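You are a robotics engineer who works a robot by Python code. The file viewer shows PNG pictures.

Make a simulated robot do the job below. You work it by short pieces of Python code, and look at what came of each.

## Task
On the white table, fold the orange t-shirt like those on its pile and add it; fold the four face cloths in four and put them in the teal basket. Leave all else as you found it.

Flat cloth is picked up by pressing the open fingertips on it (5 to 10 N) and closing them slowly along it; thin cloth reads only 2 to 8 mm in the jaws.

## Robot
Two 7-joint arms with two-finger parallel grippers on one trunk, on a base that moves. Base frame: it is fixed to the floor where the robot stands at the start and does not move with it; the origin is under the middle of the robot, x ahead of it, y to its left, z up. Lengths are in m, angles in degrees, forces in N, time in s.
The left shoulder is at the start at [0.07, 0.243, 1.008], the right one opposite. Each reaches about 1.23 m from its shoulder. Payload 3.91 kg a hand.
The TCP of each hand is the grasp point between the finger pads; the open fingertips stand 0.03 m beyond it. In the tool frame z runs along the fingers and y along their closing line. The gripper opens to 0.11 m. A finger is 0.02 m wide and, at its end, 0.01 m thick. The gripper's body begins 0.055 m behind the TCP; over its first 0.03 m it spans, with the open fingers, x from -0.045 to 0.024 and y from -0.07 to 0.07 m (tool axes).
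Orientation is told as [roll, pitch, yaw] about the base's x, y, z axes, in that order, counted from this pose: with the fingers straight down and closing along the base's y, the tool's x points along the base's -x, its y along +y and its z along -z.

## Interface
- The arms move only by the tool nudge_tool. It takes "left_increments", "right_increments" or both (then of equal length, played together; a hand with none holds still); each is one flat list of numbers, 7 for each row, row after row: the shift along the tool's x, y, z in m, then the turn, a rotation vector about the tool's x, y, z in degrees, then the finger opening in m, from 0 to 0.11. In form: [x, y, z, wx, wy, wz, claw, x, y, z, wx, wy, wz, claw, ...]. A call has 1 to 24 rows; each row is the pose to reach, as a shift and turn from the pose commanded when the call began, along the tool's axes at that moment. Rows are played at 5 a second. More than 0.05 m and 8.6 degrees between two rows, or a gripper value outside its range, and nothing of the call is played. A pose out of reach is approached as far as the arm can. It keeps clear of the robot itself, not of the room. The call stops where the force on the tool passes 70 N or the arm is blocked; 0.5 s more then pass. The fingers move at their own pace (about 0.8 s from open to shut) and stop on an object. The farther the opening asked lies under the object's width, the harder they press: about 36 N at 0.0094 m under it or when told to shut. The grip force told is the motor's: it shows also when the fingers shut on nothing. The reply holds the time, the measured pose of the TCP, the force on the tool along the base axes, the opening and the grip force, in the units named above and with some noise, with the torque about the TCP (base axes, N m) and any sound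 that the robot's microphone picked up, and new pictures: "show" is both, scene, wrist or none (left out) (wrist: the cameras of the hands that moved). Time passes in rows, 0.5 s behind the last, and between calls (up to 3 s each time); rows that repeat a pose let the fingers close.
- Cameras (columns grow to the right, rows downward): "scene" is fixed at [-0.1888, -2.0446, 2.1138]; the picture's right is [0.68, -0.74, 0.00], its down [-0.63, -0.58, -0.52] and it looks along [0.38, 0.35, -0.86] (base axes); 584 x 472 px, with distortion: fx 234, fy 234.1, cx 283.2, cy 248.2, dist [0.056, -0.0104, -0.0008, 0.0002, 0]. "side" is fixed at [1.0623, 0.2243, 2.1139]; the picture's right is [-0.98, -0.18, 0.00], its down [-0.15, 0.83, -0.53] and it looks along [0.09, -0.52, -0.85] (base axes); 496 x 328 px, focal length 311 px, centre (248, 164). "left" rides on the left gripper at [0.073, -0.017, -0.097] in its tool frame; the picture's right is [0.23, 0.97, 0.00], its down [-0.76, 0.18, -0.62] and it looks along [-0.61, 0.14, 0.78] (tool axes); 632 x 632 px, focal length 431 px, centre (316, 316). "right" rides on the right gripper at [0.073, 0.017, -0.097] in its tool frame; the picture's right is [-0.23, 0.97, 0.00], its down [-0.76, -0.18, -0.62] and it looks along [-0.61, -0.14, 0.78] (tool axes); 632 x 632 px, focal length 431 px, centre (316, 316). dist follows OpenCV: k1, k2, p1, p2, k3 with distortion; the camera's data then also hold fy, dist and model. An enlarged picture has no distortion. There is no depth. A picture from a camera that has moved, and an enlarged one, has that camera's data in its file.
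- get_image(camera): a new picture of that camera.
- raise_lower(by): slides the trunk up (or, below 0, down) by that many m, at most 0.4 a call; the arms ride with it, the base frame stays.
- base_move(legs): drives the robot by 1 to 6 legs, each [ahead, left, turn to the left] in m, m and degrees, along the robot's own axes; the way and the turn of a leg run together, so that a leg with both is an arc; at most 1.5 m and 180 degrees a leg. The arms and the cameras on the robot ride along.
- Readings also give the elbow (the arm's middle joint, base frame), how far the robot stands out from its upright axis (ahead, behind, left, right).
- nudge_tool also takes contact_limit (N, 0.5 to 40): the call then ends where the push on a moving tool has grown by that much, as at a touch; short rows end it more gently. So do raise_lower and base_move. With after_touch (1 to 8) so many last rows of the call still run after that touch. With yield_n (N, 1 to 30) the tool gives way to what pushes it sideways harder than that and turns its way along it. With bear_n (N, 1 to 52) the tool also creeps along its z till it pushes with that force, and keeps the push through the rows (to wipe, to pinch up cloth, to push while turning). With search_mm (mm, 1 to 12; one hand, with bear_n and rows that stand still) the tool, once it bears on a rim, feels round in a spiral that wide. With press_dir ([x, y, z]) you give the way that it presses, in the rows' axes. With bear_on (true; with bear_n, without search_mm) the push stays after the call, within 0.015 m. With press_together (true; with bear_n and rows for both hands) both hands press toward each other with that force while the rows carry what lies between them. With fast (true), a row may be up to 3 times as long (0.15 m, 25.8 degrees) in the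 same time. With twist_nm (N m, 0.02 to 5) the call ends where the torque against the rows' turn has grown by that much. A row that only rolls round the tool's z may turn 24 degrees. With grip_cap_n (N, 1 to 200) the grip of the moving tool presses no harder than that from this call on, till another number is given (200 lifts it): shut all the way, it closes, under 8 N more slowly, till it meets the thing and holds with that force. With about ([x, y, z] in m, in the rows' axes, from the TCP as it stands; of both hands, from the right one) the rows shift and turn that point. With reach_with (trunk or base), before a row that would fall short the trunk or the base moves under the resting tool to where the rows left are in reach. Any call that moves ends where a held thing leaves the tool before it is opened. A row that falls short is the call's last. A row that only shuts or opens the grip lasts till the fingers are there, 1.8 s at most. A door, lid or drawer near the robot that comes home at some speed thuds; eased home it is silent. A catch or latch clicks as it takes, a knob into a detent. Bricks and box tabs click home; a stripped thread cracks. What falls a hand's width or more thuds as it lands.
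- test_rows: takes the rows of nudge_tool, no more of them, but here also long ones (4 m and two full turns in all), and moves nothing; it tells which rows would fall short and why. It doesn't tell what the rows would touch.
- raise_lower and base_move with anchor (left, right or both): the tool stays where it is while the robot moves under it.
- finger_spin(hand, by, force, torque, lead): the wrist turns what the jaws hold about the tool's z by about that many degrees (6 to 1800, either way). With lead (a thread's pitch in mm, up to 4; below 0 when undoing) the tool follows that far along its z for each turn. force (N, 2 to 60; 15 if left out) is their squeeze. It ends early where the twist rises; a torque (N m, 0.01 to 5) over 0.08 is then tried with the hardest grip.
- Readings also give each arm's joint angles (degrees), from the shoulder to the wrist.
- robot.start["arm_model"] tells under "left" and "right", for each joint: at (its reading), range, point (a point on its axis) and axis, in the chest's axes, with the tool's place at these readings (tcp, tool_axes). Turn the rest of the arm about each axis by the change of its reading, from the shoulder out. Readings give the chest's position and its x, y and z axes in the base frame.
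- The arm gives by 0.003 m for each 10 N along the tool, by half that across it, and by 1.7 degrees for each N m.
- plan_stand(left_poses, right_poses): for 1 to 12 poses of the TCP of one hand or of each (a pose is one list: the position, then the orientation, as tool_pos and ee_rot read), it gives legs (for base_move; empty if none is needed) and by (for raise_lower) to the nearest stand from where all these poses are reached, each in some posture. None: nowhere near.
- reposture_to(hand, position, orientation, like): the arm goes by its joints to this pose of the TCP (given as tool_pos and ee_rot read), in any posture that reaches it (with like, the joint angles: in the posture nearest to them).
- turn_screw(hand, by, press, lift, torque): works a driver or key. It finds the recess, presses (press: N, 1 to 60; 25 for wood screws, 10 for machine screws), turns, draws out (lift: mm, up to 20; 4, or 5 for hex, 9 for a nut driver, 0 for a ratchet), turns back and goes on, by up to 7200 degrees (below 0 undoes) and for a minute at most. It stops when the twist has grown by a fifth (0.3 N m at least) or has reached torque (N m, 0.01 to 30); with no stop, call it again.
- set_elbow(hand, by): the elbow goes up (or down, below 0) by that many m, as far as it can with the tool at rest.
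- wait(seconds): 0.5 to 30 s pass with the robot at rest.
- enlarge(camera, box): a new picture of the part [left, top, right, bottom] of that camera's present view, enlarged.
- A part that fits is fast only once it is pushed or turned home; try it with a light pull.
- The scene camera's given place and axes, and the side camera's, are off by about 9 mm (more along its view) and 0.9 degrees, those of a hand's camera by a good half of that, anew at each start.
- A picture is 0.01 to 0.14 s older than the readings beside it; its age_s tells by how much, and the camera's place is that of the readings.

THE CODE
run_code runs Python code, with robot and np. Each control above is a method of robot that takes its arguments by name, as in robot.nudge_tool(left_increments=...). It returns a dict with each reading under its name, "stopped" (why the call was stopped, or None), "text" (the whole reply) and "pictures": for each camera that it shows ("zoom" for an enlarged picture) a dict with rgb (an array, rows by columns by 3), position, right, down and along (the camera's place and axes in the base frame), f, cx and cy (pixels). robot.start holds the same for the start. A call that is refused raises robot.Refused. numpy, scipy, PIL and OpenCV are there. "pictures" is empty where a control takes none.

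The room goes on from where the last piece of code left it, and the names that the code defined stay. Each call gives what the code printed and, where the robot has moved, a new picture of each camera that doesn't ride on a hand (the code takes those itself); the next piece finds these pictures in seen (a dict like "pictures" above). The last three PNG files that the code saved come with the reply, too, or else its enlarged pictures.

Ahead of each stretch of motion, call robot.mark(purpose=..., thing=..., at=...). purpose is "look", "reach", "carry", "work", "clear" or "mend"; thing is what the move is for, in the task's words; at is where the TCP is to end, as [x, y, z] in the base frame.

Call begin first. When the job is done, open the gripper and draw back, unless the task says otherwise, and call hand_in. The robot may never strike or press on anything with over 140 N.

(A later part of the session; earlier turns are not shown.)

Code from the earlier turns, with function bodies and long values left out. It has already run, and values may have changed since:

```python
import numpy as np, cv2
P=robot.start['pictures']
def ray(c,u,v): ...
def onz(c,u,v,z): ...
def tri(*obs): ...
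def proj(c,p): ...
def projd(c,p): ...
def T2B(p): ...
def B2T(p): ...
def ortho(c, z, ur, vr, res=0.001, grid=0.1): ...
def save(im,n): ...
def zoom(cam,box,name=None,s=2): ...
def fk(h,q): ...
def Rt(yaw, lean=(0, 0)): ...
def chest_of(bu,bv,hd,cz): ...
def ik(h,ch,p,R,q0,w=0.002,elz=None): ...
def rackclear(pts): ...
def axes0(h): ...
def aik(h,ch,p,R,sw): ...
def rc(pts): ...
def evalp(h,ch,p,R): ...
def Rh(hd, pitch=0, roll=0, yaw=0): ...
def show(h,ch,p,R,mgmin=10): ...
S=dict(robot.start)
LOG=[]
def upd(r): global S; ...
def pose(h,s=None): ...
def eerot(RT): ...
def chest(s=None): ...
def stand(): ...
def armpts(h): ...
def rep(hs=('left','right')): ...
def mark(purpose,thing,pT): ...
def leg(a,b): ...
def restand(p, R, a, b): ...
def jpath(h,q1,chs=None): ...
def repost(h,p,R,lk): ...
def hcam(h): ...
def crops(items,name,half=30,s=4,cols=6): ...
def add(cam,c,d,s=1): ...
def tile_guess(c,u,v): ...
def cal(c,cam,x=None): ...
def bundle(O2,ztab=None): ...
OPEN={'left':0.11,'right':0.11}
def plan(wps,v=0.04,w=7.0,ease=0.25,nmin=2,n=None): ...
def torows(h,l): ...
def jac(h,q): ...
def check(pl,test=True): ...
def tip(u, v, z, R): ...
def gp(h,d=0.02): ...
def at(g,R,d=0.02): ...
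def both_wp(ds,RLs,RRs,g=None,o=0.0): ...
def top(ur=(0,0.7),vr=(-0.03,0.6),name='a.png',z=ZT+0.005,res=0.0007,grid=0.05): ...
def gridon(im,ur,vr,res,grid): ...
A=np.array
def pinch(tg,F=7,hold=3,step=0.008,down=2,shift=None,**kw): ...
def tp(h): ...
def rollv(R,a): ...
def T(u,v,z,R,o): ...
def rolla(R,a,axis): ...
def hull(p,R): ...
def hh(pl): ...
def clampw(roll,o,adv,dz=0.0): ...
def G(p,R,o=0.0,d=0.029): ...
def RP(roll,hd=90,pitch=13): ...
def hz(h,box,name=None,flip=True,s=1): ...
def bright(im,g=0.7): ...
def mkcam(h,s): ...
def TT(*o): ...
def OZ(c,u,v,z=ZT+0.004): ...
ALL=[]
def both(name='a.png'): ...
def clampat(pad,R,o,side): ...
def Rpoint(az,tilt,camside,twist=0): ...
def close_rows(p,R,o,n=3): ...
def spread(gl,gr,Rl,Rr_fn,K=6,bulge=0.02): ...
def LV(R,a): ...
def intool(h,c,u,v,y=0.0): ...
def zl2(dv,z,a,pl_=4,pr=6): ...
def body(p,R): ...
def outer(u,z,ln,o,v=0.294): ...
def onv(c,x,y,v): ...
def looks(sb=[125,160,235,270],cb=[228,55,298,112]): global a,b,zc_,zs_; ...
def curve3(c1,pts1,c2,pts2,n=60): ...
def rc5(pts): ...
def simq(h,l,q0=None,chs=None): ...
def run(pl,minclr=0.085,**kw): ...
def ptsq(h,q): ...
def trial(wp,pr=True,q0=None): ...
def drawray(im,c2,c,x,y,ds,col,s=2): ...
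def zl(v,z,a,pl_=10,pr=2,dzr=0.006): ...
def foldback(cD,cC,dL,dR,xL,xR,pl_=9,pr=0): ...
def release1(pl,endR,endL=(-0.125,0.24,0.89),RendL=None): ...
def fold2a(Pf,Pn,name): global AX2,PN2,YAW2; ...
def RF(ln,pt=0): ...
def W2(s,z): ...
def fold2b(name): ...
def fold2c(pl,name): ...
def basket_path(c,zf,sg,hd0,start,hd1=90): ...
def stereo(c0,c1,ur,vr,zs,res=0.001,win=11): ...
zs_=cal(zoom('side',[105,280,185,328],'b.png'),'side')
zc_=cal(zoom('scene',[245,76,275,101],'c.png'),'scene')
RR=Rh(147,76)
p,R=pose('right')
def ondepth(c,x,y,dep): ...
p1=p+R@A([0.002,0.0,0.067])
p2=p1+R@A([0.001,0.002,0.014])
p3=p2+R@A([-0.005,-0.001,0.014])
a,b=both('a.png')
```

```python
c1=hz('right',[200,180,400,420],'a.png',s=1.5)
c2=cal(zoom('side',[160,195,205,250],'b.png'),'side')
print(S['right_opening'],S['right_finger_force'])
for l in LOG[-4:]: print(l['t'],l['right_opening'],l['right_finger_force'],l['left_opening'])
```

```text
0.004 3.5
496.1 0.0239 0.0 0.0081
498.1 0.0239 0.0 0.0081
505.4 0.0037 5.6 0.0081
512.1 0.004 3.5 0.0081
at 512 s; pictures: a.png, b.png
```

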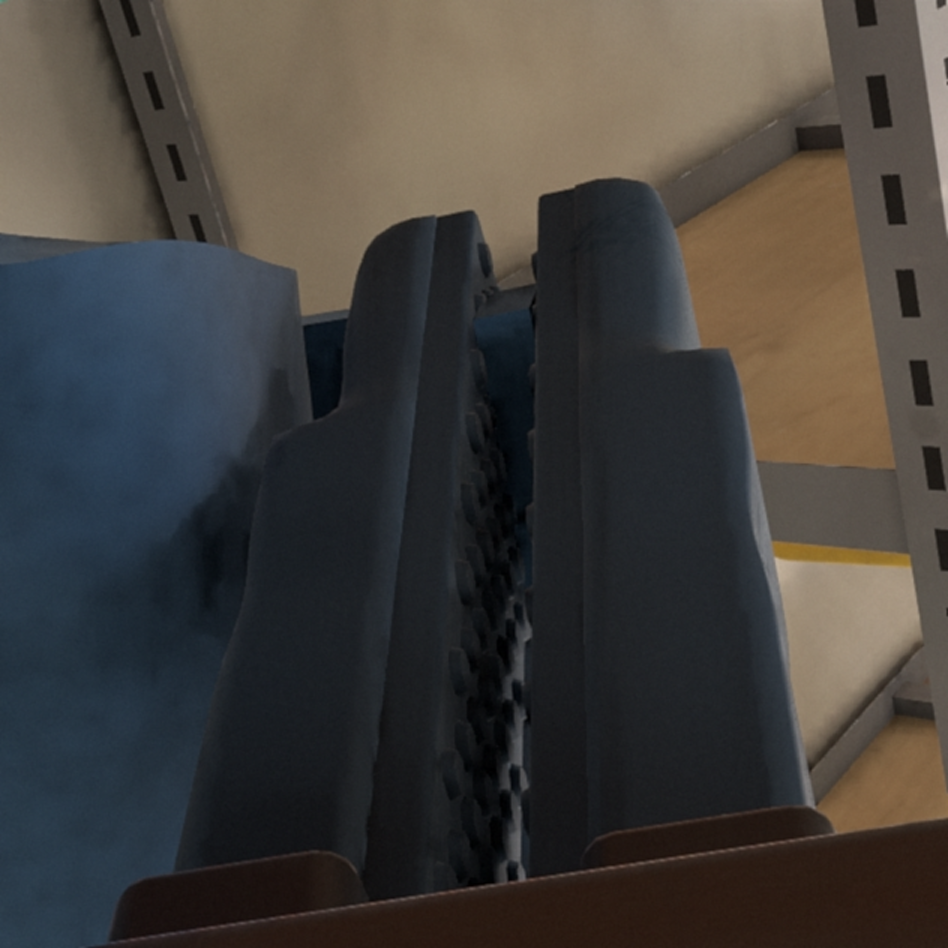

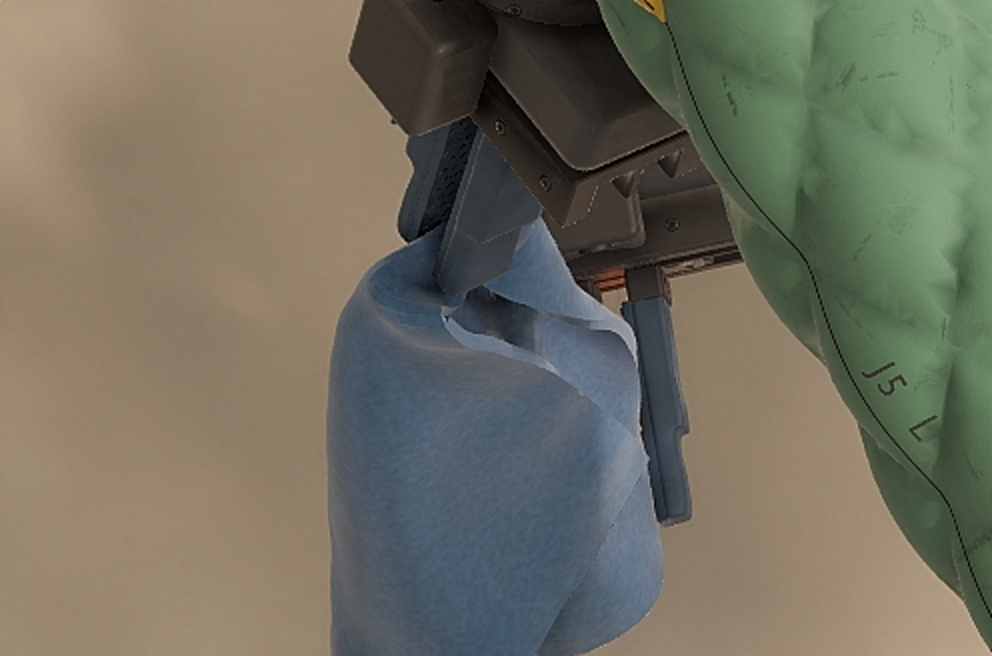

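```python
print([(round(x[0])) for x in ALL[-30:]])
ims=[bright(x[2]['rgb'][150:430,170:450],0.7) for x in ALL[-6:]]
ims=[cv2.resize(i,None,fx=2,fy=2,interpolation=cv2.INTER_CUBIC) for i in ims]
save(np.vstack([np.hstack(ims[:3]),np.hstack(ims[3:])]),'a.png')
print([(l['t'],l['right_opening'],l['right_finger_force']) for l in LOG if l['right_opening']<0.012][-40:])
```

```text
[365, 368, 374, 380, 395, 401, 402, 408, 412, 418, 422, 427, 434, 437, 443, 450, 458, 462, 464, 469, 471, 473, 477, 486, 491, 496, 498, 505, 512, 512]
[(157.7, 0.0059, 4.7), (161.5, 0.0059, 5.6), (168.3, 0.0062, 5.0), (193.5, 0.0, 18.8), (199.8, 0.0059, 23.7), (203.3, 0.0053, 22.0), (211.2, 0.0053, 22.0), (214.5, 0.0047, 35.9), (226.1, 0.0043, 36.5), (229.7, 0.0043, 36.1), (233.3, 0.0043, 35.6), (242.1, 0.0043, 35.8), (265.3, 0.0028, 26.5), (269.7, 0.0028, 26.4), (276.8, 0.0028, 26.2), (279.7, 0.0028, 26.2), (284.6, 0.0028, 26.3), (286.3, 0.0028, 26.3), (291.0, 0.0028, 26.1), (295.2, 0.0028, 26.1), (299.9, 0.0028, 26.0), (303.8, 0.0028, 26.3), (312.4, 0.0099, 34.9), (315.4, 0.009, 32.5), (317.1, 0.0087, 30.9), (345.0, 0.0071, 30.9), (350.4, 0.0062, 27.9), (357.3, 0.0056, 25.3), (360.1, 0.0056, 25.4), (364.7, 0.0056, 26.3), (367.7, 0.0056, 26.1), (369.2, 0.0056, 26.2), (408.5, 0.0034, 8.2), (412.1, 0.0034, 9.1), (417.9, 0.0034, 8.7), (421.5, 0.0034, 8.5), (429.9, 0.0096, 36.1), (433.5, 0.0087, 34.8), (505.4, 0.0037, 5.6), (512.1, 0.004, 3.5)]
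at 512 s; pictures: a.png
```

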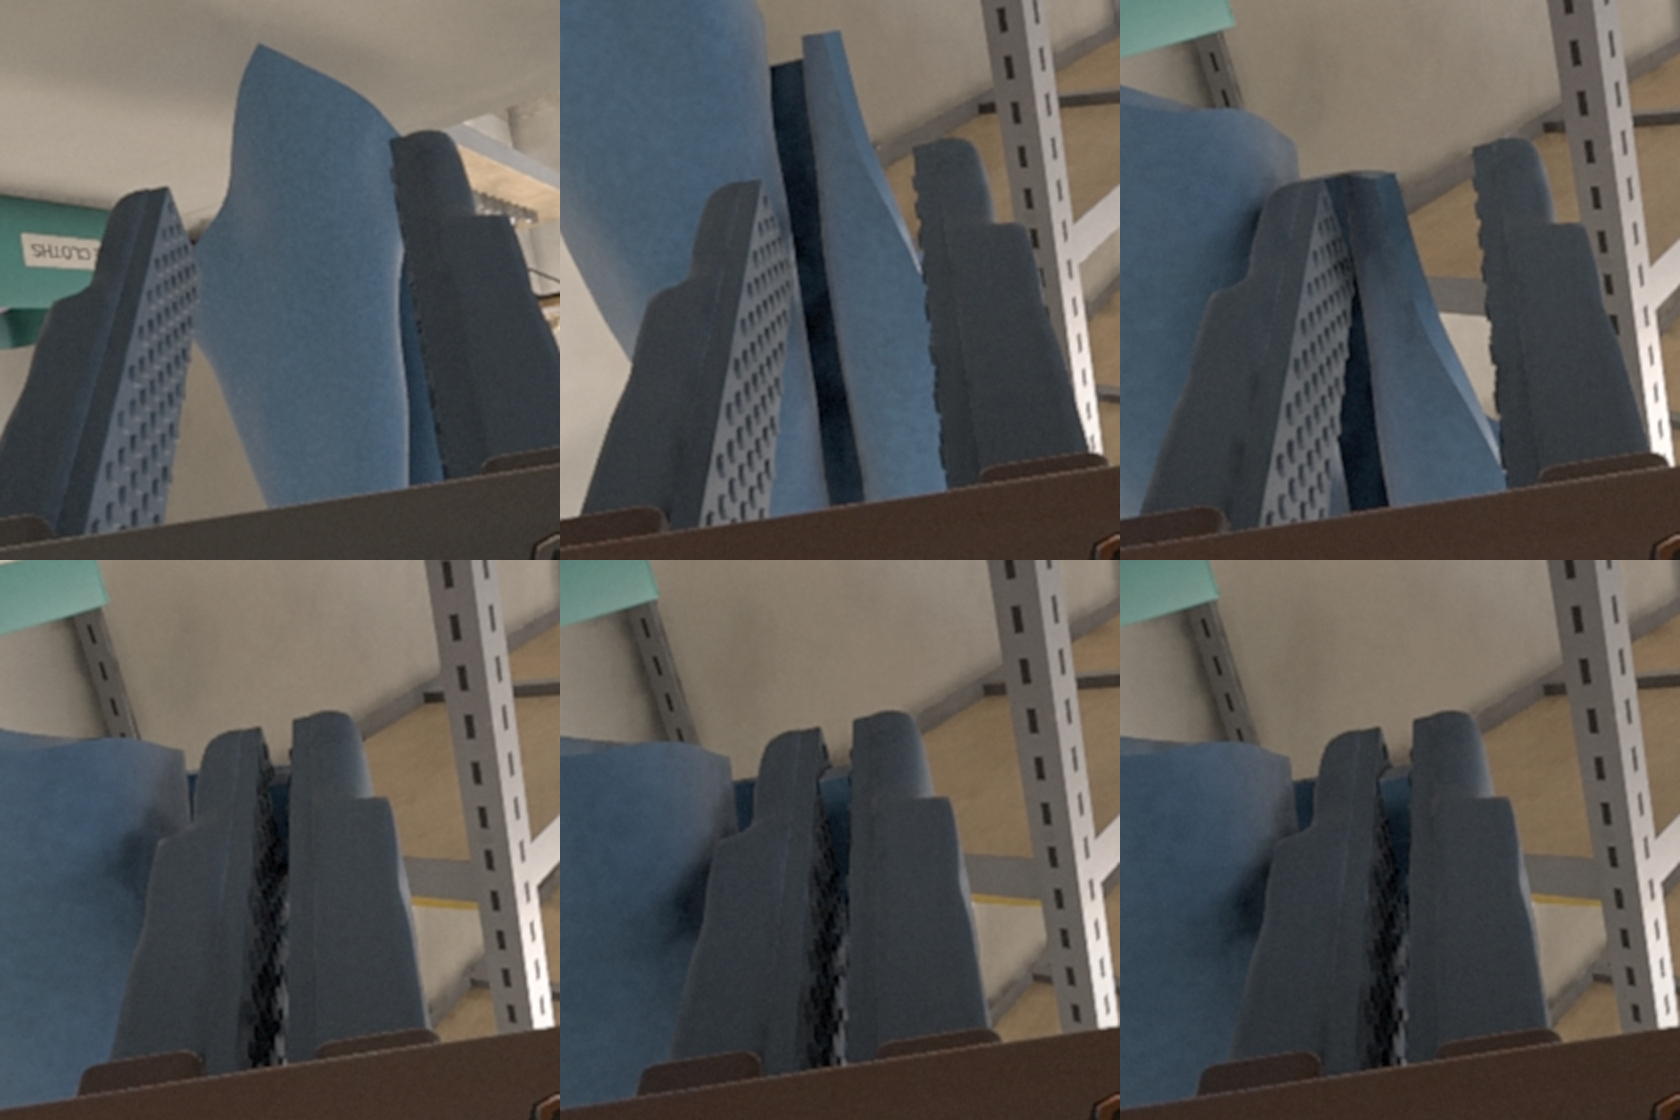

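```python
print(OPEN)
for l in LOG[-3:]: print(l['text'][:1500]); print('---')
pr,Rr_=pose('right')
ft=pr+Rr_[:,2]*0.02
for cam,c in [('left',a),('side',cal(P['side'],'side')),('scene',cal(P['scene'],'scene'))]:
    print(cam,proj(c,T2B(np.array([ft,pr]))))
```

```text
{'left': np.float64(0.0), 'right': 0.0}
t: 498.1
left_tool_pos: [1.3701, -0.1547, 1.154]
left_ee_rot: [-0.1, -26.3, 50.8]
left_wrist_force: [0.2, 0.8, -0.6]
left_ft_torque: [-0.08, 0.02, -0.15]
left_opening: 0.0081
left_finger_force: 29.1
left_joint angles: [53.5, 22.3, -53.1, 107.4, 30.8, -116.1, 82.5]
left_elbow: [0.962, 0.075, 1.123]
right_tool_pos: [1.3766, -0.1968, 0.9121]
right_ee_rot: [-0.1, -76.1, 113.3]
right_wrist_force: [-0.2, 2.2, 0.8]
right_ft_torque: [-0.22, -0.02, 0.03]
right_opening: 0.0239
right_finger_force: 0.0
right_joint angles: [27.9, 20.5, -37.7, 81.5, 104.5, -62.3, -79.2]
right_elbow: [1.122, -0.755, 0.968]
right joints allow a turn about the tool's z of: [280.0, -90.0]
trunk travel left (down, up): [-0.854, 0.086]
robot x, y, heading: [0.6592, -0.4972, 21.8]
stands out: [0.84, 0.27, 0.51, 0.51]
chest position: [0.6701, -0.4931, 1.4085]
chest axes: [[0.9298, 0.3679, -0.0098], [-0.3679, 0.9298, 0.0001], [0.0091, 0.0035, 1.0]]
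stops so far: 2
---
t: 505.4
left_tool_pos: [1.3701, -0.1548, 1.1539]
left_ee_rot: [-0.1, -26.3, 50.8]
left_wrist_force: [0.3, 0.8, -0.6]
left_mean force: [0.2, 0.8, -0.55]
left_ft_torque: [-0.09, 0.04, -0.15]
left_opening: 0.0081
left_finger_force: 29.1
left_joint angles: [53.4, 22.3, -53.1, 107.4, 30.8, -116.1, 82.5]
left_elbow: [0.962, 0.075, 1.123]
right_tool_pos: [1.3699, -0.1869, 0.9074]
right_ee_rot: [0.1, -75.7, 113.2]
right_wrist_force: [-0.1, 2.6, 1.0]
right_mean force: [-0.07, 2.52, 1.07]
right_ft_torque: [-0.27, -0.03, 0.06]
right_opening: 0.0037
right_finger_force: 5.6
right_joint angles: [27.9, 19.7, -38.3, 81.4, 103.6, -61.8, -78.9]
right_elbow: [1.12, -0.749, 0.966]
right joints allow a turn about the tool's z of: [280.0, -90.0]
trunk travel left (down, up): [-0.854, 0.086]
robot x, y, heading: [0.6592, -0.4971, 21.8]
stands out: [0.84, 0.27, 0.51, 0.5]
chest position: [0.6701, -0.4932, 1.4085]
chest axes: [[0.9298, 0.368, -0.0097], [-0.3681, 0.9298, 0.0003], [0.0091, 0.0033, 1.0]]
stops so far: 2
---
t: 512.1
left_tool_pos: [1.3701, -0.1547, 1.1539]
left_ee_rot: [-0.1, -26.3, 50.8]
left_wrist_force: [0.2, 0.9, -0.6]
left_mean force: [0.22, 0.82, -0.55]
left_ft_torque: [-0.09, 0.03, -0.15]
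left_opening: 0.0081
left_finger_force: 28.8
left_joint angles: [53.5, 22.3, -53.1, 107.4, 30.8, -116.2, 82.5]
left_elbow: [0.962, 0.075, 1.122]
right_tool_pos: [1.3648, -0.1725, 0.9093]
right_ee_rot: [1.3, -76.3, 112.0]
right_wrist_force: [0.1, 2.4, 0.8]
right_mean force: [-0.02, 2.41, 0.84]
right_ft_torque: [-0.23, -0.02, 0.06]
right_opening: 0.004
right_finger_force: 3.5
right_joint angles: [28.5, 19.0, -39.3, 81.0, 104.0, -60.8, -78.6]
right_elbow: [1.122, -0.74, 0.966]
right joints allow a turn about the tool's z of: [280.0, -90.0]
trunk travel left (down, up): [-0.854, 0.086]
robot x, y, heading: [0.6592, -0.4971, 21.8]
stands out: [0.84, 0.27, 0.51, 0.49]
chest position: [0.6701, -0.4931, 1.408]
chest axes: [[0.9298, 0.368, -0.0097], [-0.3681, 0.9298, 0.0002], [0.0091, 0.0034, 1.0]]
stops so far: 2
---
left [[ 376.9257 -104.2453]
 [ 349.9175 -133.744 ]]
side [[195.4189 236.6869]
 [194.6149 231.7541]]
scene [[250.2416  98.329 ]
 [252.0275  98.1771]]
at 512 s; pictures: none, as the robot has not moved
```

```python
c2=cal(zoom('side',[180,222,210,242],'b.png',s=3),'side')
c1=hz('right',[240,210,340,330],None)
save(cv2.resize(bright(c1['rgb'],0.55),None,fx=1.5,fy=1.5),'a.png')
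c3=hz('left',[280,0,460,140],'c.png',s=1.3)
```

```text
at 512 s; pictures: b.png, a.png, c.png
```

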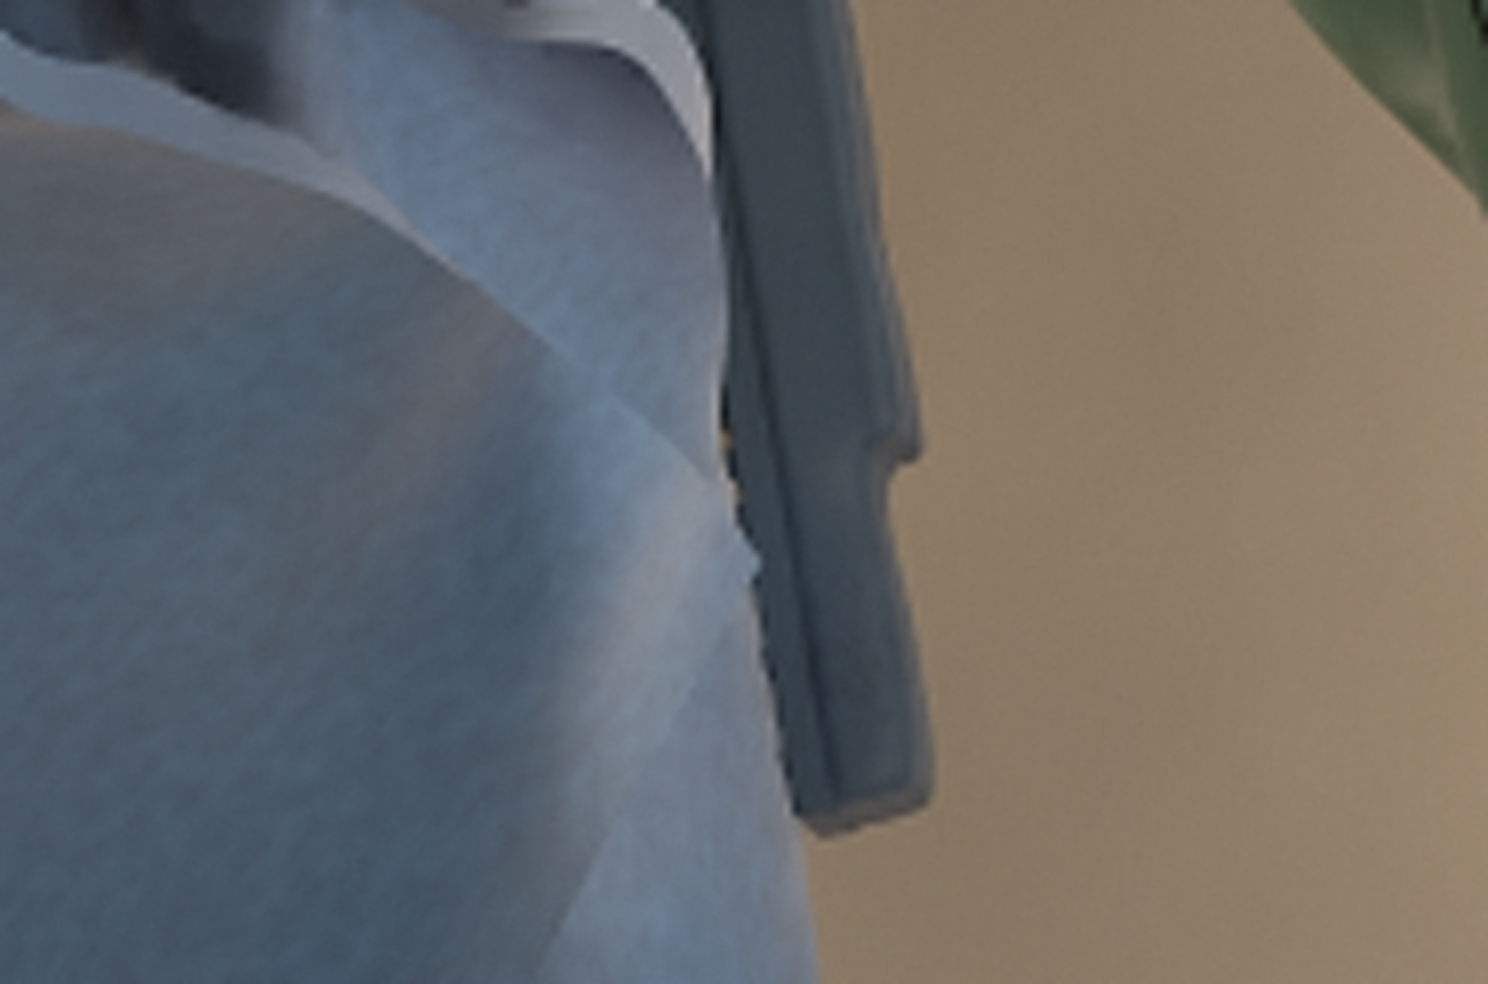

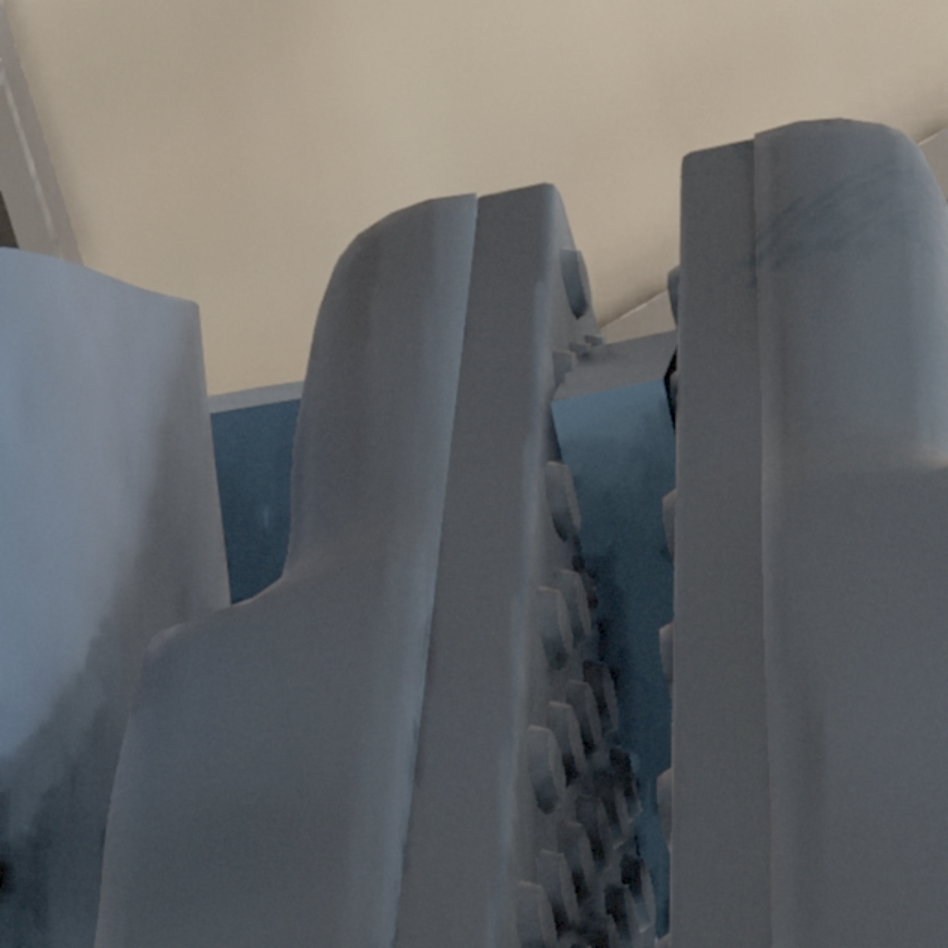

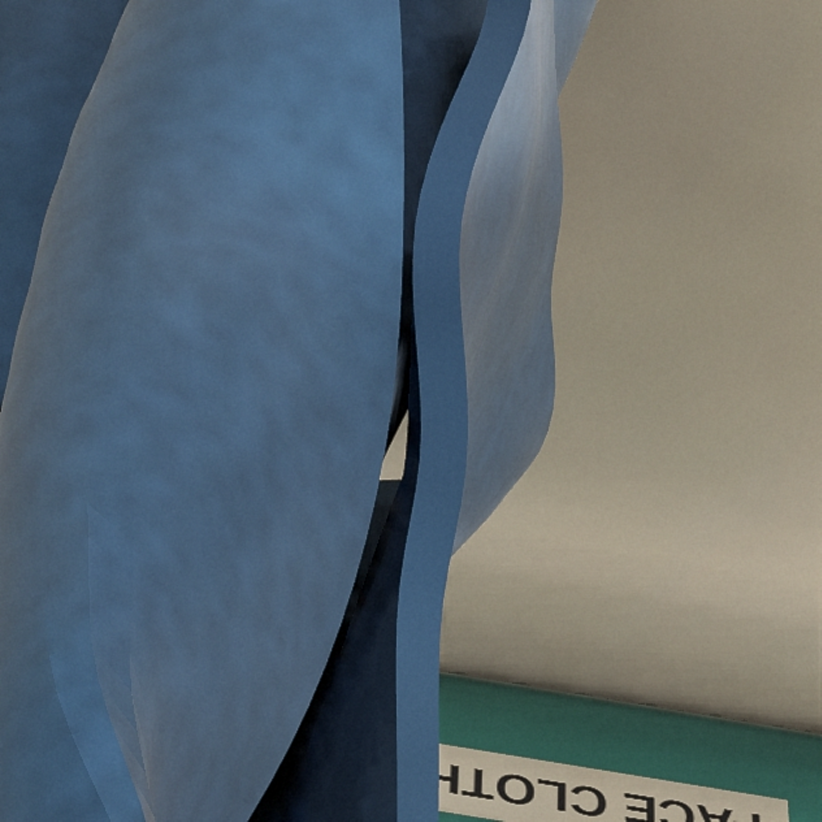

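```python
def lp(l,h):
    S0=dict(S)
    S.update(l); p,R=pose(h); S.update(S0)
    ft=p+R[:,2]*0.029
    f=-R[:,0]; 
    hd=np.degrees(np.arctan2(R[1,1],R[0,1]))-90
    return '%s ft %s hd %.0f z %s o %.4f'%(h[0],ft.round(3),hd,R[:,2].round(2),l[h+'_opening'])
for l in LOG:
    if 't' in l and (205<l['t']<290 or 345<l['t']<412) and 'left_tool_pos' in l and 'right_tool_pos' in l: print(l['t'],lp(l,'left'),'|',lp(l,'right'))
```

```text
211.2 l ft [-0.049  0.414  0.907] hd 31 z [ 0.61  0.36 -0.7 ] o 0.0620 | r ft [0.463 0.508 1.124] hd 90 z [-0.    0.14 -0.99] o 0.0053
214.5 l ft [-0.048  0.414  0.907] hd 31 z [ 0.61  0.36 -0.7 ] o 0.0620 | r ft [0.576 0.17  0.816] hd -270 z [-0.    0.24 -0.97] o 0.0047
215.4 l ft [-0.049  0.414  0.908] hd 31 z [ 0.61  0.36 -0.7 ] o 0.0620 | r ft [0.575 0.166 0.827] hd -270 z [-0.    0.24 -0.97] o 0.0350
219.2 l ft [-0.049  0.414  0.907] hd 31 z [ 0.61  0.36 -0.7 ] o 0.0620 | r ft [0.401 0.484 0.969] hd 87 z [-0.03  0.17 -0.99] o 0.0400
222.8 l ft [-0.049  0.414  0.907] hd 30 z [ 0.61  0.36 -0.7 ] o 0.0620 | r ft [0.145 0.799 0.891] hd 85 z [-0.45  0.14 -0.88] o 0.0400
224.3 l ft [-0.049  0.414  0.907] hd 30 z [ 0.61  0.36 -0.7 ] o 0.0620 | r ft [0.111 0.801 0.836] hd -261 z [-0.52  0.17 -0.84] o 0.0400
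226.1 l ft [-0.049  0.414  0.907] hd 30 z [ 0.61  0.36 -0.7 ] o 0.0620 | r ft [0.103 0.802 0.832] hd -261 z [-0.52  0.18 -0.84] o 0.0043
229.7 l ft [-0.049  0.414  0.907] hd 30 z [ 0.61  0.36 -0.7 ] o 0.0620 | r ft [0.119 0.761 1.221] hd -270 z [-0.    0.2  -0.98] o 0.0043
233.3 l ft [0.124 0.045 0.908] hd 21 z [ 0.67  0.25 -0.7 ] o 0.0620 | r ft [0.349 0.358 1.221] hd 80 z [ 0.04  0.2  -0.98] o 0.0043
242.1 l ft [0.123 0.047 0.907] hd 21 z [ 0.67  0.25 -0.7 ] o 0.0620 | r ft [0.274 0.412 0.826] hd 90 z [ 0.   -0.24 -0.97] o 0.0043
249.2 l ft [0.123 0.047 0.907] hd 21 z [ 0.67  0.25 -0.7 ] o 0.0620 | r ft [0.277 0.418 0.87 ] hd 90 z [-0.   -0.25 -0.97] o 0.0279
253.4 l ft [0.14  0.26  0.886] hd 85 z [ 0.64 -0.05 -0.77] o 0.0391 | r ft [0.335 0.32  0.899] hd 45 z [-0.41  0.41 -0.82] o 0.0387
258.4 l ft [0.04 0.31 0.94] hd 0 z [ 0.94  0.   -0.34] o 0.0450 | r ft [0.208 0.212 0.852] hd -270 z [ 0.41  0.   -0.91] o 0.0260
265.3 l ft [0.04 0.31 0.94] hd 0 z [ 0.94  0.   -0.34] o 0.0450 | r ft [0.222 0.213 0.818] hd 90 z [ 0.41  0.01 -0.91] o 0.0028
269.7 l ft [0.04 0.31 0.94] hd 0 z [ 0.94  0.   -0.34] o 0.0450 | r ft [0.301 0.301 1.18 ] hd -180 z [-0.25  0.   -0.97] o 0.0028
276.8 l ft [0.04 0.31 0.94] hd 0 z [ 0.94  0.   -0.34] o 0.0450 | r ft [0.305 0.295 1.179] hd 90 z [-0.07  0.06 -1.  ] o 0.0028
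279.7 l ft [0.04 0.31 0.94] hd 0 z [ 0.94  0.   -0.34] o 0.0450 | r ft [0.31  0.29  1.176] hd 0 z [-0.14  0.   -0.99] o 0.0028
284.6 l ft [0.266 0.325 0.974] hd 0 z [ 0.94 -0.   -0.34] o 0.0369 | r ft [0.311 0.289 1.176] hd 0 z [-0.14  0.01 -0.99] o 0.0028
286.3 l ft [0.266 0.326 0.975] hd 0 z [ 0.94 -0.   -0.35] o 0.0028 | r ft [0.311 0.289 1.176] hd 0 z [-0.14  0.01 -0.99] o 0.0028
350.4 l ft [0.061 0.299 0.934] hd 0 z [ 0.82  0.01 -0.57] o 0.0394 | r ft [0.352 0.28  1.172] hd -180 z [-0.14 -0.01 -0.99] o 0.0062
357.3 l ft [0.165 0.3   0.965] hd -0 z [ 0.98 -0.01 -0.18] o 0.0332 | r ft [0.355 0.306 1.16 ] hd -108 z [-0.02 -0.05 -1.  ] o 0.0056
360.1 l ft [0.228 0.339 0.979] hd -15 z [ 0.94 -0.26 -0.23] o 0.0304 | r ft [0.356 0.306 1.159] hd -108 z [-0.02 -0.05 -1.  ] o 0.0056
364.7 l ft [0.228 0.339 0.977] hd -16 z [ 0.94 -0.26 -0.23] o 0.0304 | r ft [0.356 0.305 1.159] hd -108 z [-0.02 -0.05 -1.  ] o 0.0056
367.7 l ft [0.282 0.33  0.967] hd -14 z [ 0.93 -0.23 -0.27] o 0.0273 | r ft [0.356 0.305 1.159] hd -108 z [-0.02 -0.05 -1.  ] o 0.0056
369.2 l ft [0.287 0.328 0.967] hd -14 z [ 0.93 -0.23 -0.28] o 0.0028 | r ft [0.356 0.305 1.159] hd -108 z [-0.02 -0.05 -1.  ] o 0.0056
374.2 l ft [0.288 0.327 0.967] hd -14 z [ 0.93 -0.23 -0.28] o 0.0028 | r ft [0.453 0.217 0.941] hd -202 z [-0.69  0.28 -0.67] o 0.0406
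379.2 l ft [0.313 0.327 1.08 ] hd -10 z [ 0.9  -0.17 -0.39] o 0.0028 | r ft [0.453 0.216 0.941] hd -202 z [-0.69  0.28 -0.67] o 0.0406
380.2 l ft [0.312 0.328 1.078] hd -10 z [ 0.9  -0.17 -0.39] o 0.0028 | r ft [0.453 0.216 0.941] hd -202 z [-0.69  0.28 -0.67] o 0.0406
382.6 l ft [0.312 0.26  1.081] hd -10 z [ 0.91 -0.16 -0.39] o 0.0028 | r ft [0.452 0.147 0.943] hd -202 z [-0.69  0.28 -0.67] o 0.0406
389.8 l ft [0.275 0.287 1.14 ] hd 34 z [0.82 0.56 0.09] o 0.0028 | r ft [0.452 0.151 0.941] hd -202 z [-0.69  0.28 -0.67] o 0.0406
395.1 l ft [0.191 0.249 1.16 ] hd 30 z [ 0.24  0.13 -0.96] o 0.0028 | r ft [0.452 0.151 0.941] hd -202 z [-0.69  0.28 -0.67] o 0.0406
400.9 l ft [0.19  0.249 1.16 ] hd 30 z [ 0.24  0.13 -0.96] o 0.0028 | r ft [0.299 0.263 0.973] hd -206 z [-0.83  0.41 -0.37] o 0.0335
402.5 l ft [0.19 0.25 1.16] hd 30 z [ 0.24  0.13 -0.96] o 0.0028 | r ft [0.245 0.29  0.95 ] hd -206 z [-0.83  0.41 -0.37] o 0.0335
408.5 l ft [0.19 0.25 1.16] hd 30 z [ 0.24  0.13 -0.96] o 0.0028 | r ft [0.24  0.289 0.949] hd -206 z [-0.83  0.4  -0.38] o 0.0034
at 512 s; pictures: none, as the robot has not moved
```

```python
w={'left':[G((0.19,0.32,1.11),Rh(70,28)),G((0.16,0.33,1.06),Rh(48,34)),G((0.175,0.325,1.025),Rh(33,40)),G((0.165,0.32,1.0),Rh(24,46),0.035),G((0.10,0.29,0.965),Rh(8,60),0.04)],
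   'right':[G((0.27,0.265,0.97),Rh(152,60)),G((0.305,0.27,1.06),Rh(160,40)),G((0.32,0.275,1.115),Rh(167,27)),G((0.328,0.28,1.15),Rh(172,19)),G((0.335,0.28,1.175),Rh(178,14))]}
pl=plan(w,v=0.03,w=6.5); check(pl); print(hh(pl))
print(np.round([np.linalg.norm(a_[0]+a_[1][:,2]*0.02-b_[0]-b_[1][:,2]*0.02) for a_,b_ in zip(pl['left'],pl['right'])],3)); print(np.round([x[2] for x in pl['left']],3))
```

```text
left 18 rows; qend [ 35.  57. -63. 115.  44. -24.  14.] margin [101.  46.  84.  29. 120.   0.  91.] err 0.000 el end [-0.58  0.21  1.15] el zmin 1.12 umax -0.25 clr 0.20
right 18 rows; qend [  70.   25.  -61.   84.   83. -102.  -67.] margin [95. 42. 86. 58. 60. 13. 94.] err 0.000 el end [ 0.5  -0.19  1.25] el zmin 0.97 umax 0.50 
every row is in reach
[0.128 0.12  0.11  0.102 0.101 0.108 0.099 0.096 0.101 0.106 0.104 0.126 0.161 0.198 0.232 0.26  0.28  0.292]
[0.227 0.218 0.206 0.193 0.179 0.167 0.16  0.161 0.166 0.17  0.181 0.206 0.235 0.261 0.285 0.304 0.317 0.325]
[0.    0.    0.    0.    0.    0.    0.    0.    0.    0.    0.    0.016 0.035 0.037 0.038 0.039 0.04  0.04 ]
at 512 s; pictures: scene, side
```

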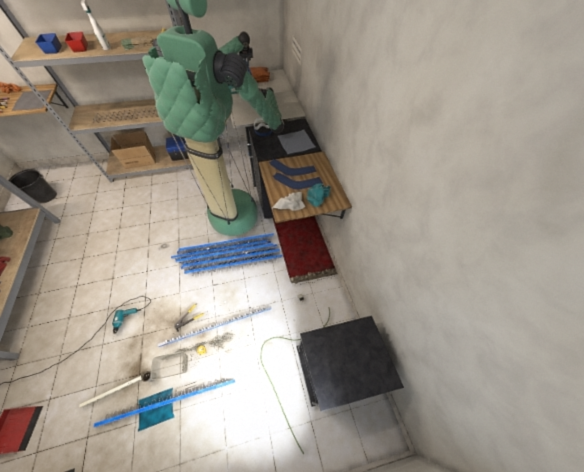

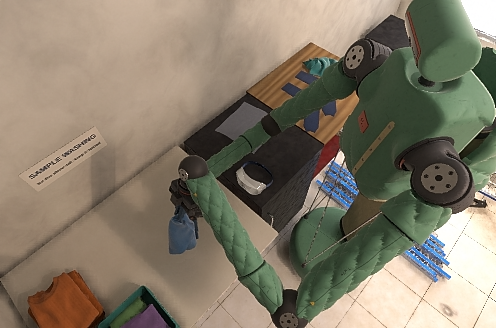

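```python
w['left'][2]=G((0.175,0.325,1.025),Rh(33,40),0.0)
pl=plan(w,v=0.03,w=6.5)
o=[0]*9+[0.016,0.028,0.036]+[0.04]*10
pl['left']=[(p,R,o[i]) for i,(p,R,_) in enumerate(pl['left'])]
mark('work','blue face cloth',pl['right'][-1][0]); run(pl); rep(); looks()
```

```text
left p [0.0764 0.2845 0.9791] z [ 0.86  0.12 -0.5 ] y [-0.14  0.99 -0.01] open 0.04 grip 0.0 F [ 0.6  1.6 -0.7] q [ 38.  58. -66. 116.  40. -23.  20.] el [-0.58  0.22  1.17] clr 0.22
right p [0.3404 0.2781 1.2045] z [-0.24  0.01 -0.97] y [-0.04 -1.   -0.  ] open 0.004 grip 3.5 F [-0.7  0.7  0.2] q [  70.   25.  -61.   87.   82. -102.  -66.] el [ 0.5  -0.2   1.25] 
t 516.9 stopped None stand [-0.177 -0.397 55.6  ] chest z 1.4086 []
at 518 s; pictures: scene, side, a.png, b.png, c.png
```

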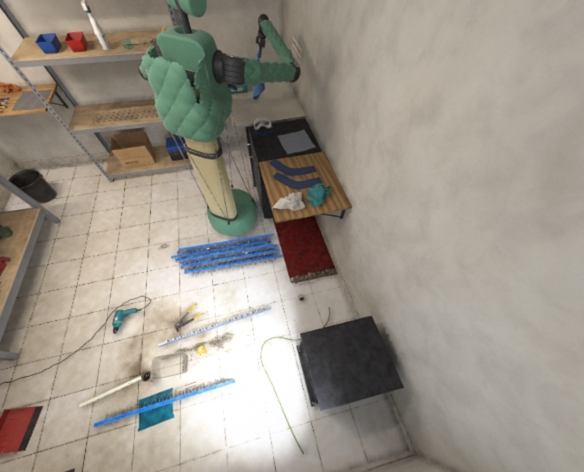

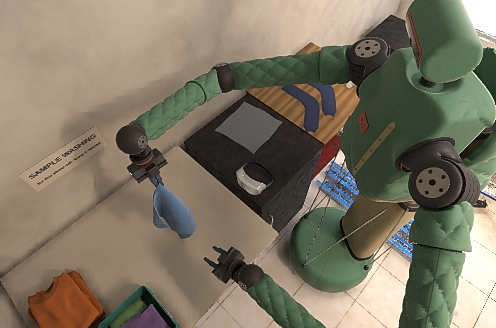

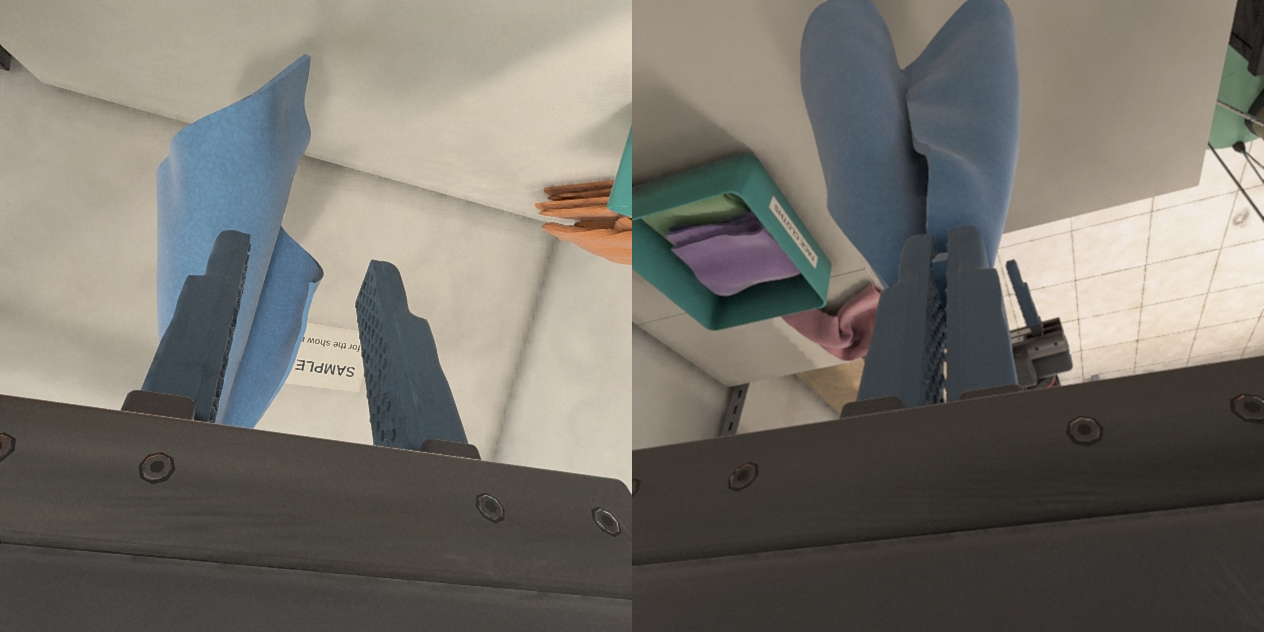

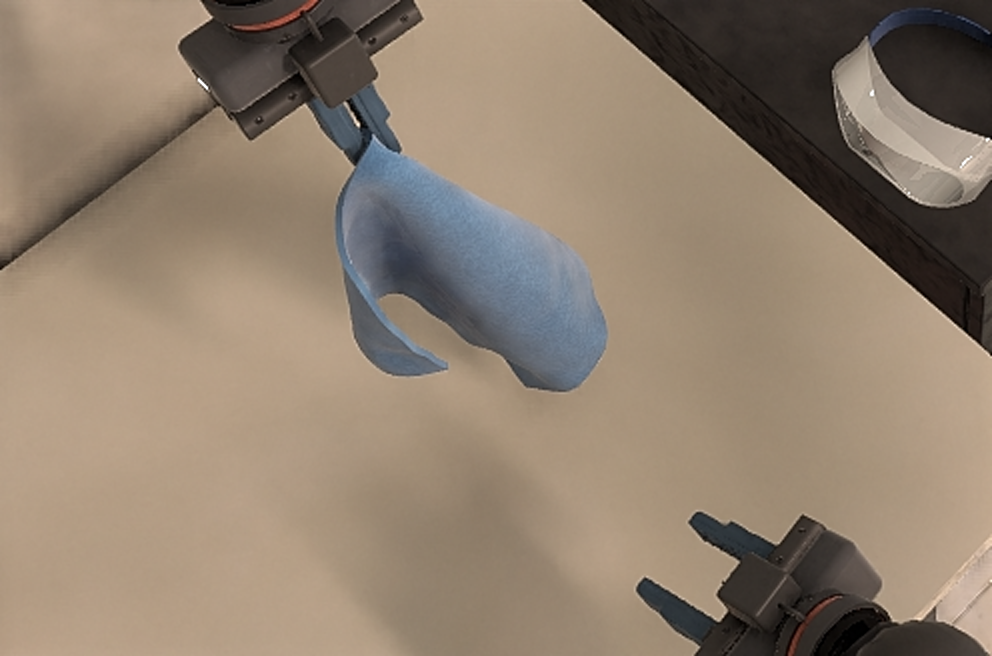

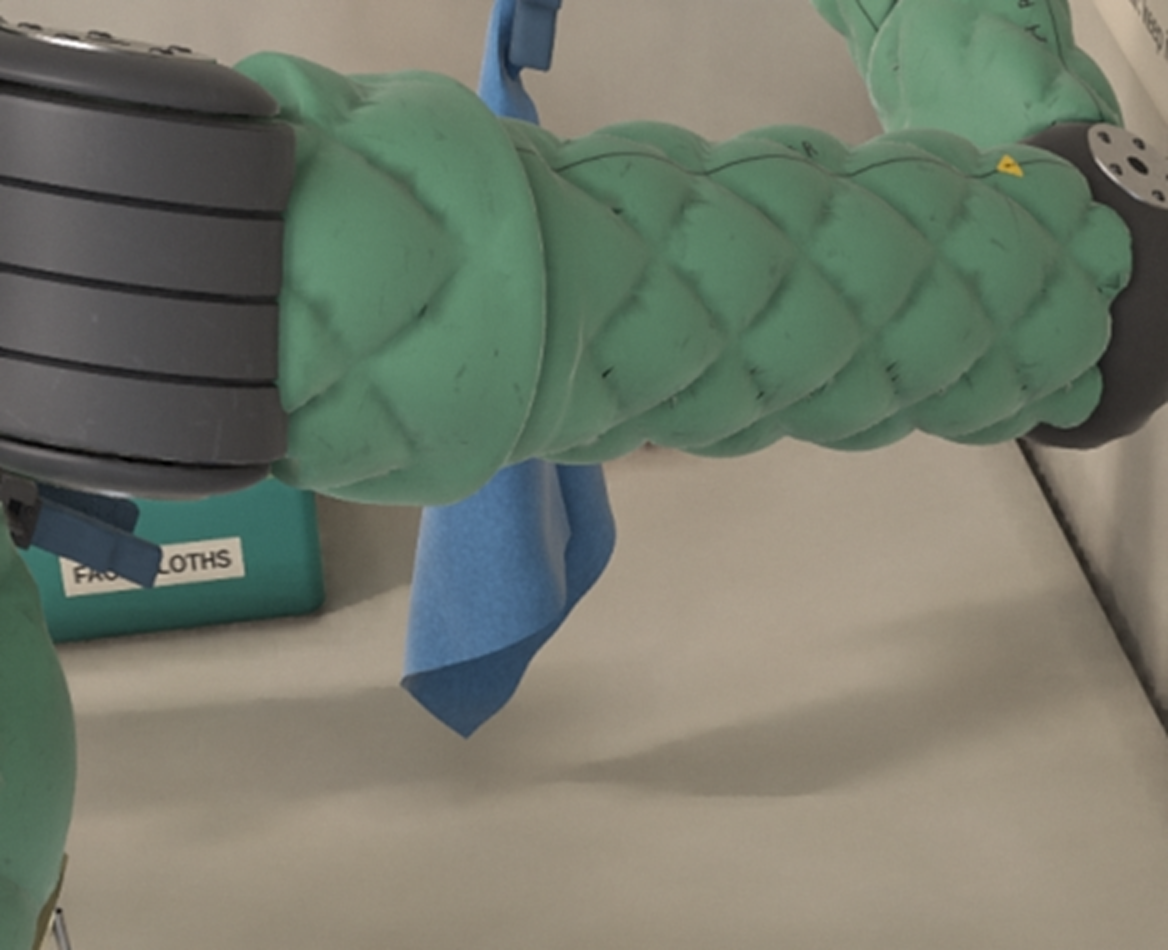

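```python
c1=hz('left',[230,190,370,330],'a.png',s=1.3)
c2=cal(zoom('side',[140,170,206,242],'b.png',s=3),'side')
c3=hz('right',[240,200,380,340],'c.png',s=1.3)
print(TT((zs_,447/2,365/2),(a,322,279)))
print(TT((zs_,528/2,386/2),(a,307,55)),TT((zc_,466/2,738/2),(a,307,55)))
```

```text
(array([0.2892, 0.3302, 0.9807]), [0.0213, 0.0213])
(array([0.3091, 0.2849, 0.8191]), [0.0247, 0.0247]) (array([0.2711, 0.3043, 0.8306]), [0.0039, 0.0039])
at 522 s; pictures: a.png, b.png, c.png
```

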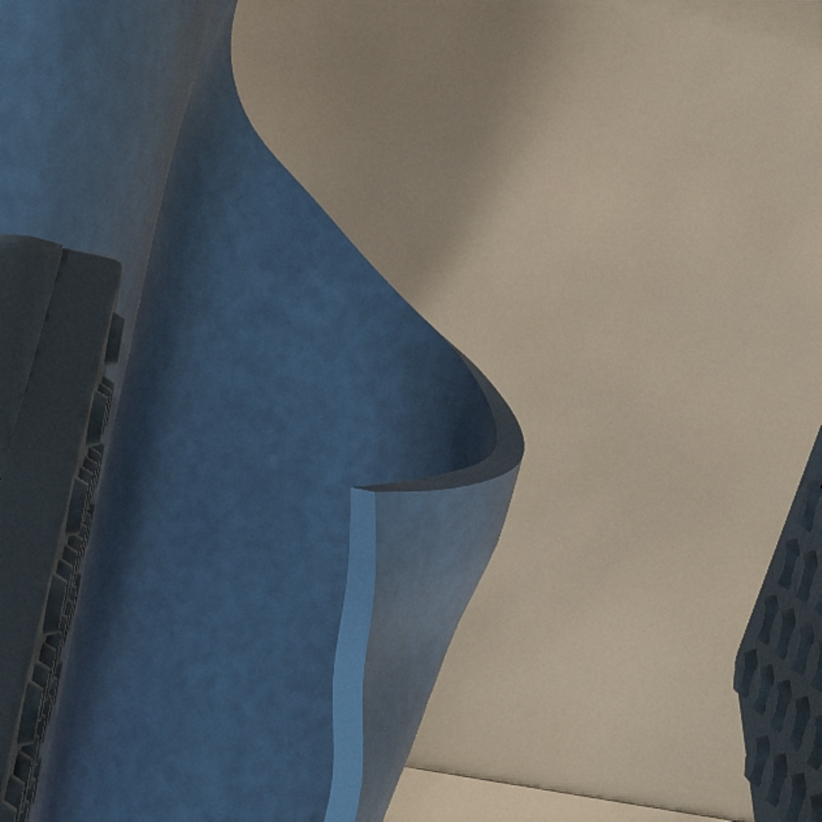

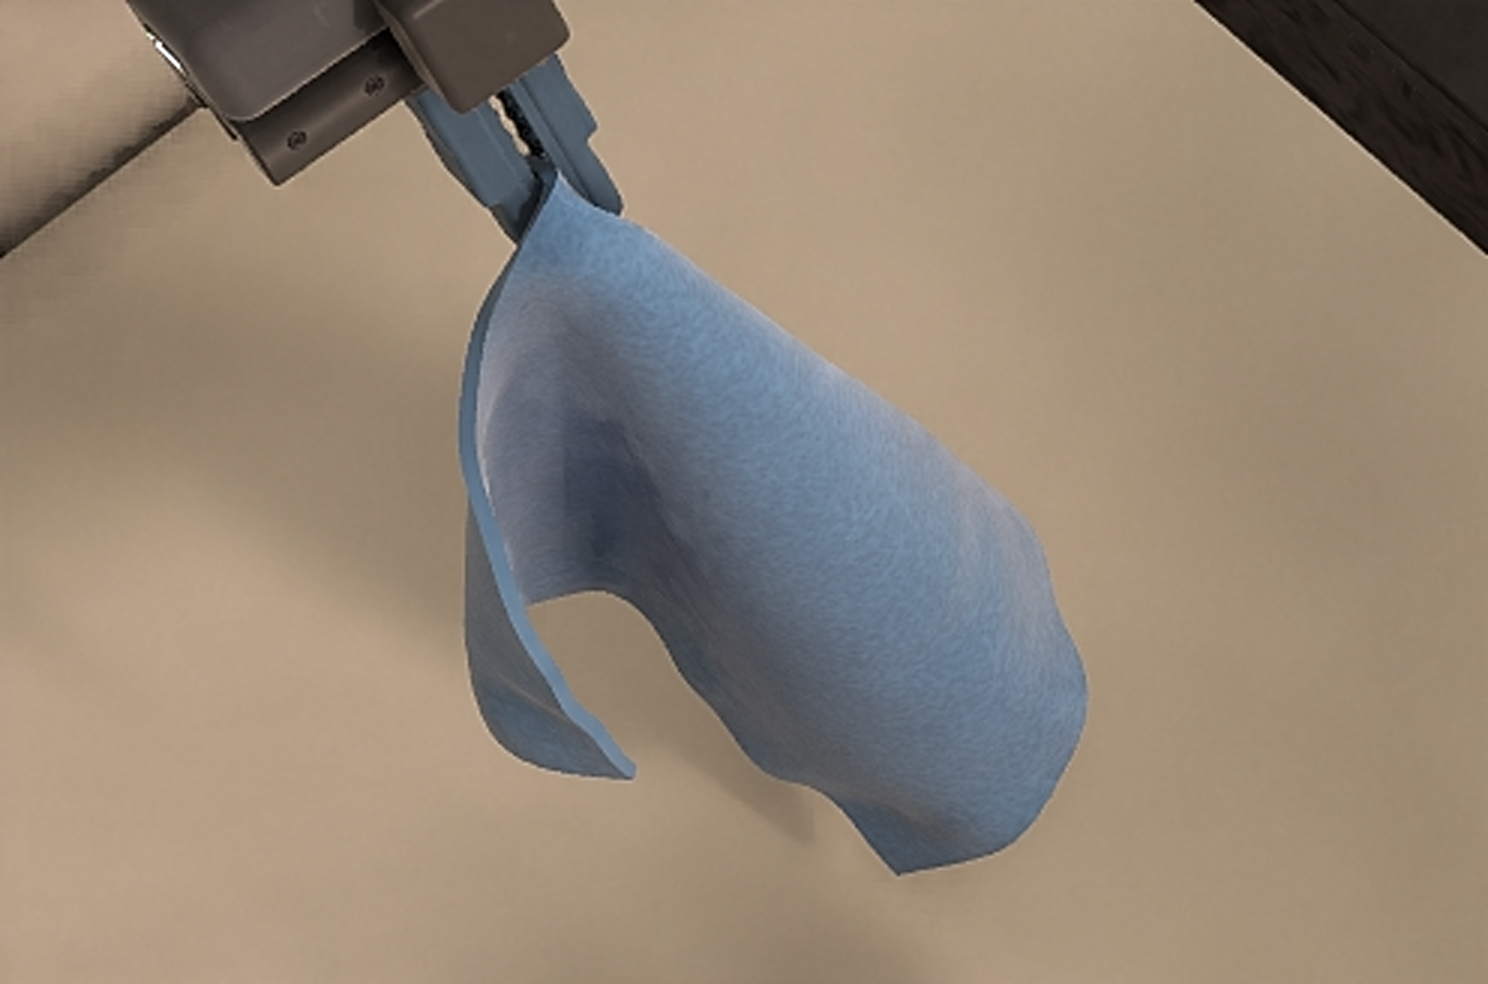

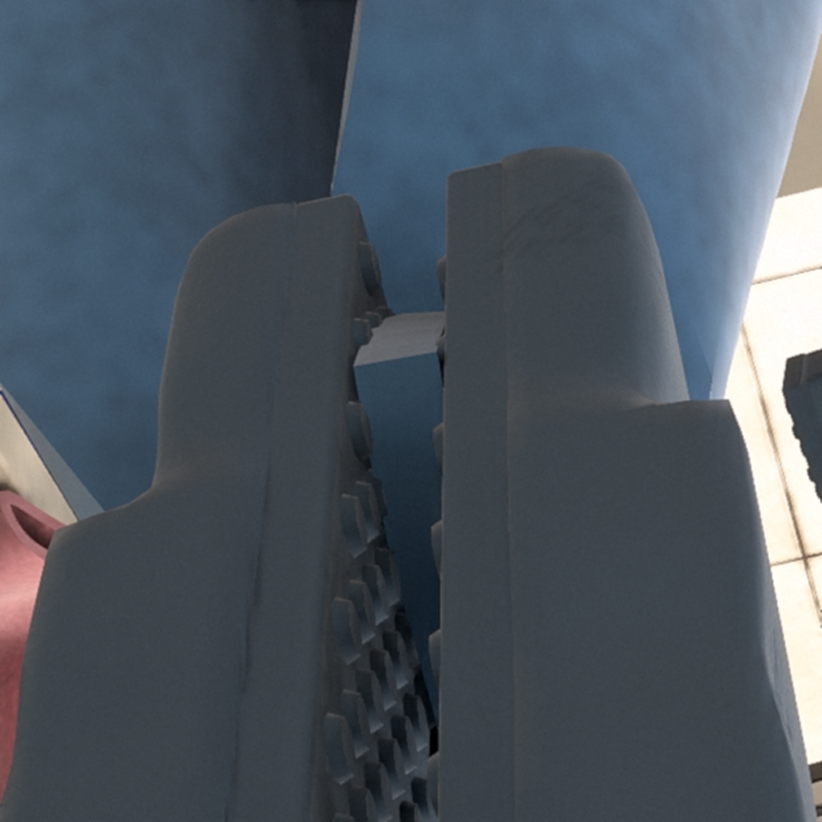

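```python
print(TT((c1,363/1.3,488/1.3),(c2,632/3,772/3)))
# upright edge and lower edge near the corner
print(curve3(c1,[(355/1.3,600/1.3),(347/1.3,700/1.3),(342/1.3,815/1.3)],c2,[(x/3,y/3) for x,y in [(630,770),(570,705),(520,620),(480,500),(467,420),(480,330),(520,250),(552,175)]]))
print(curve3(c1,[(450/1.3,478/1.3),(510/1.3,440/1.3)],c2,[(x/3,y/3) for x,y in [(632,776),(560,770),(510,750),(475,700),(465,630)]]))
c1b=hz('left',[230,190,370,330],'a.png',s=1.3)
c2b=cal(zoom('side',[140,170,206,242],'b.png',s=3),'side')
```

```text
(array([0.3033, 0.3358, 0.9761]), [0.0059, 0.0059])
[(array([0.3374, 0.3399, 0.996 ]), 0.0001), (array([0.333 , 0.3406, 1.011 ]), 0.0), (array([0.3253, 0.3417, 1.0275]), 0.0001)]
[(array([0.3575, 0.3561, 0.9754]), 0.0001), (array([0.3205, 0.3542, 0.9667]), 0.0)]
at 526 s; pictures: a.png, b.png
```

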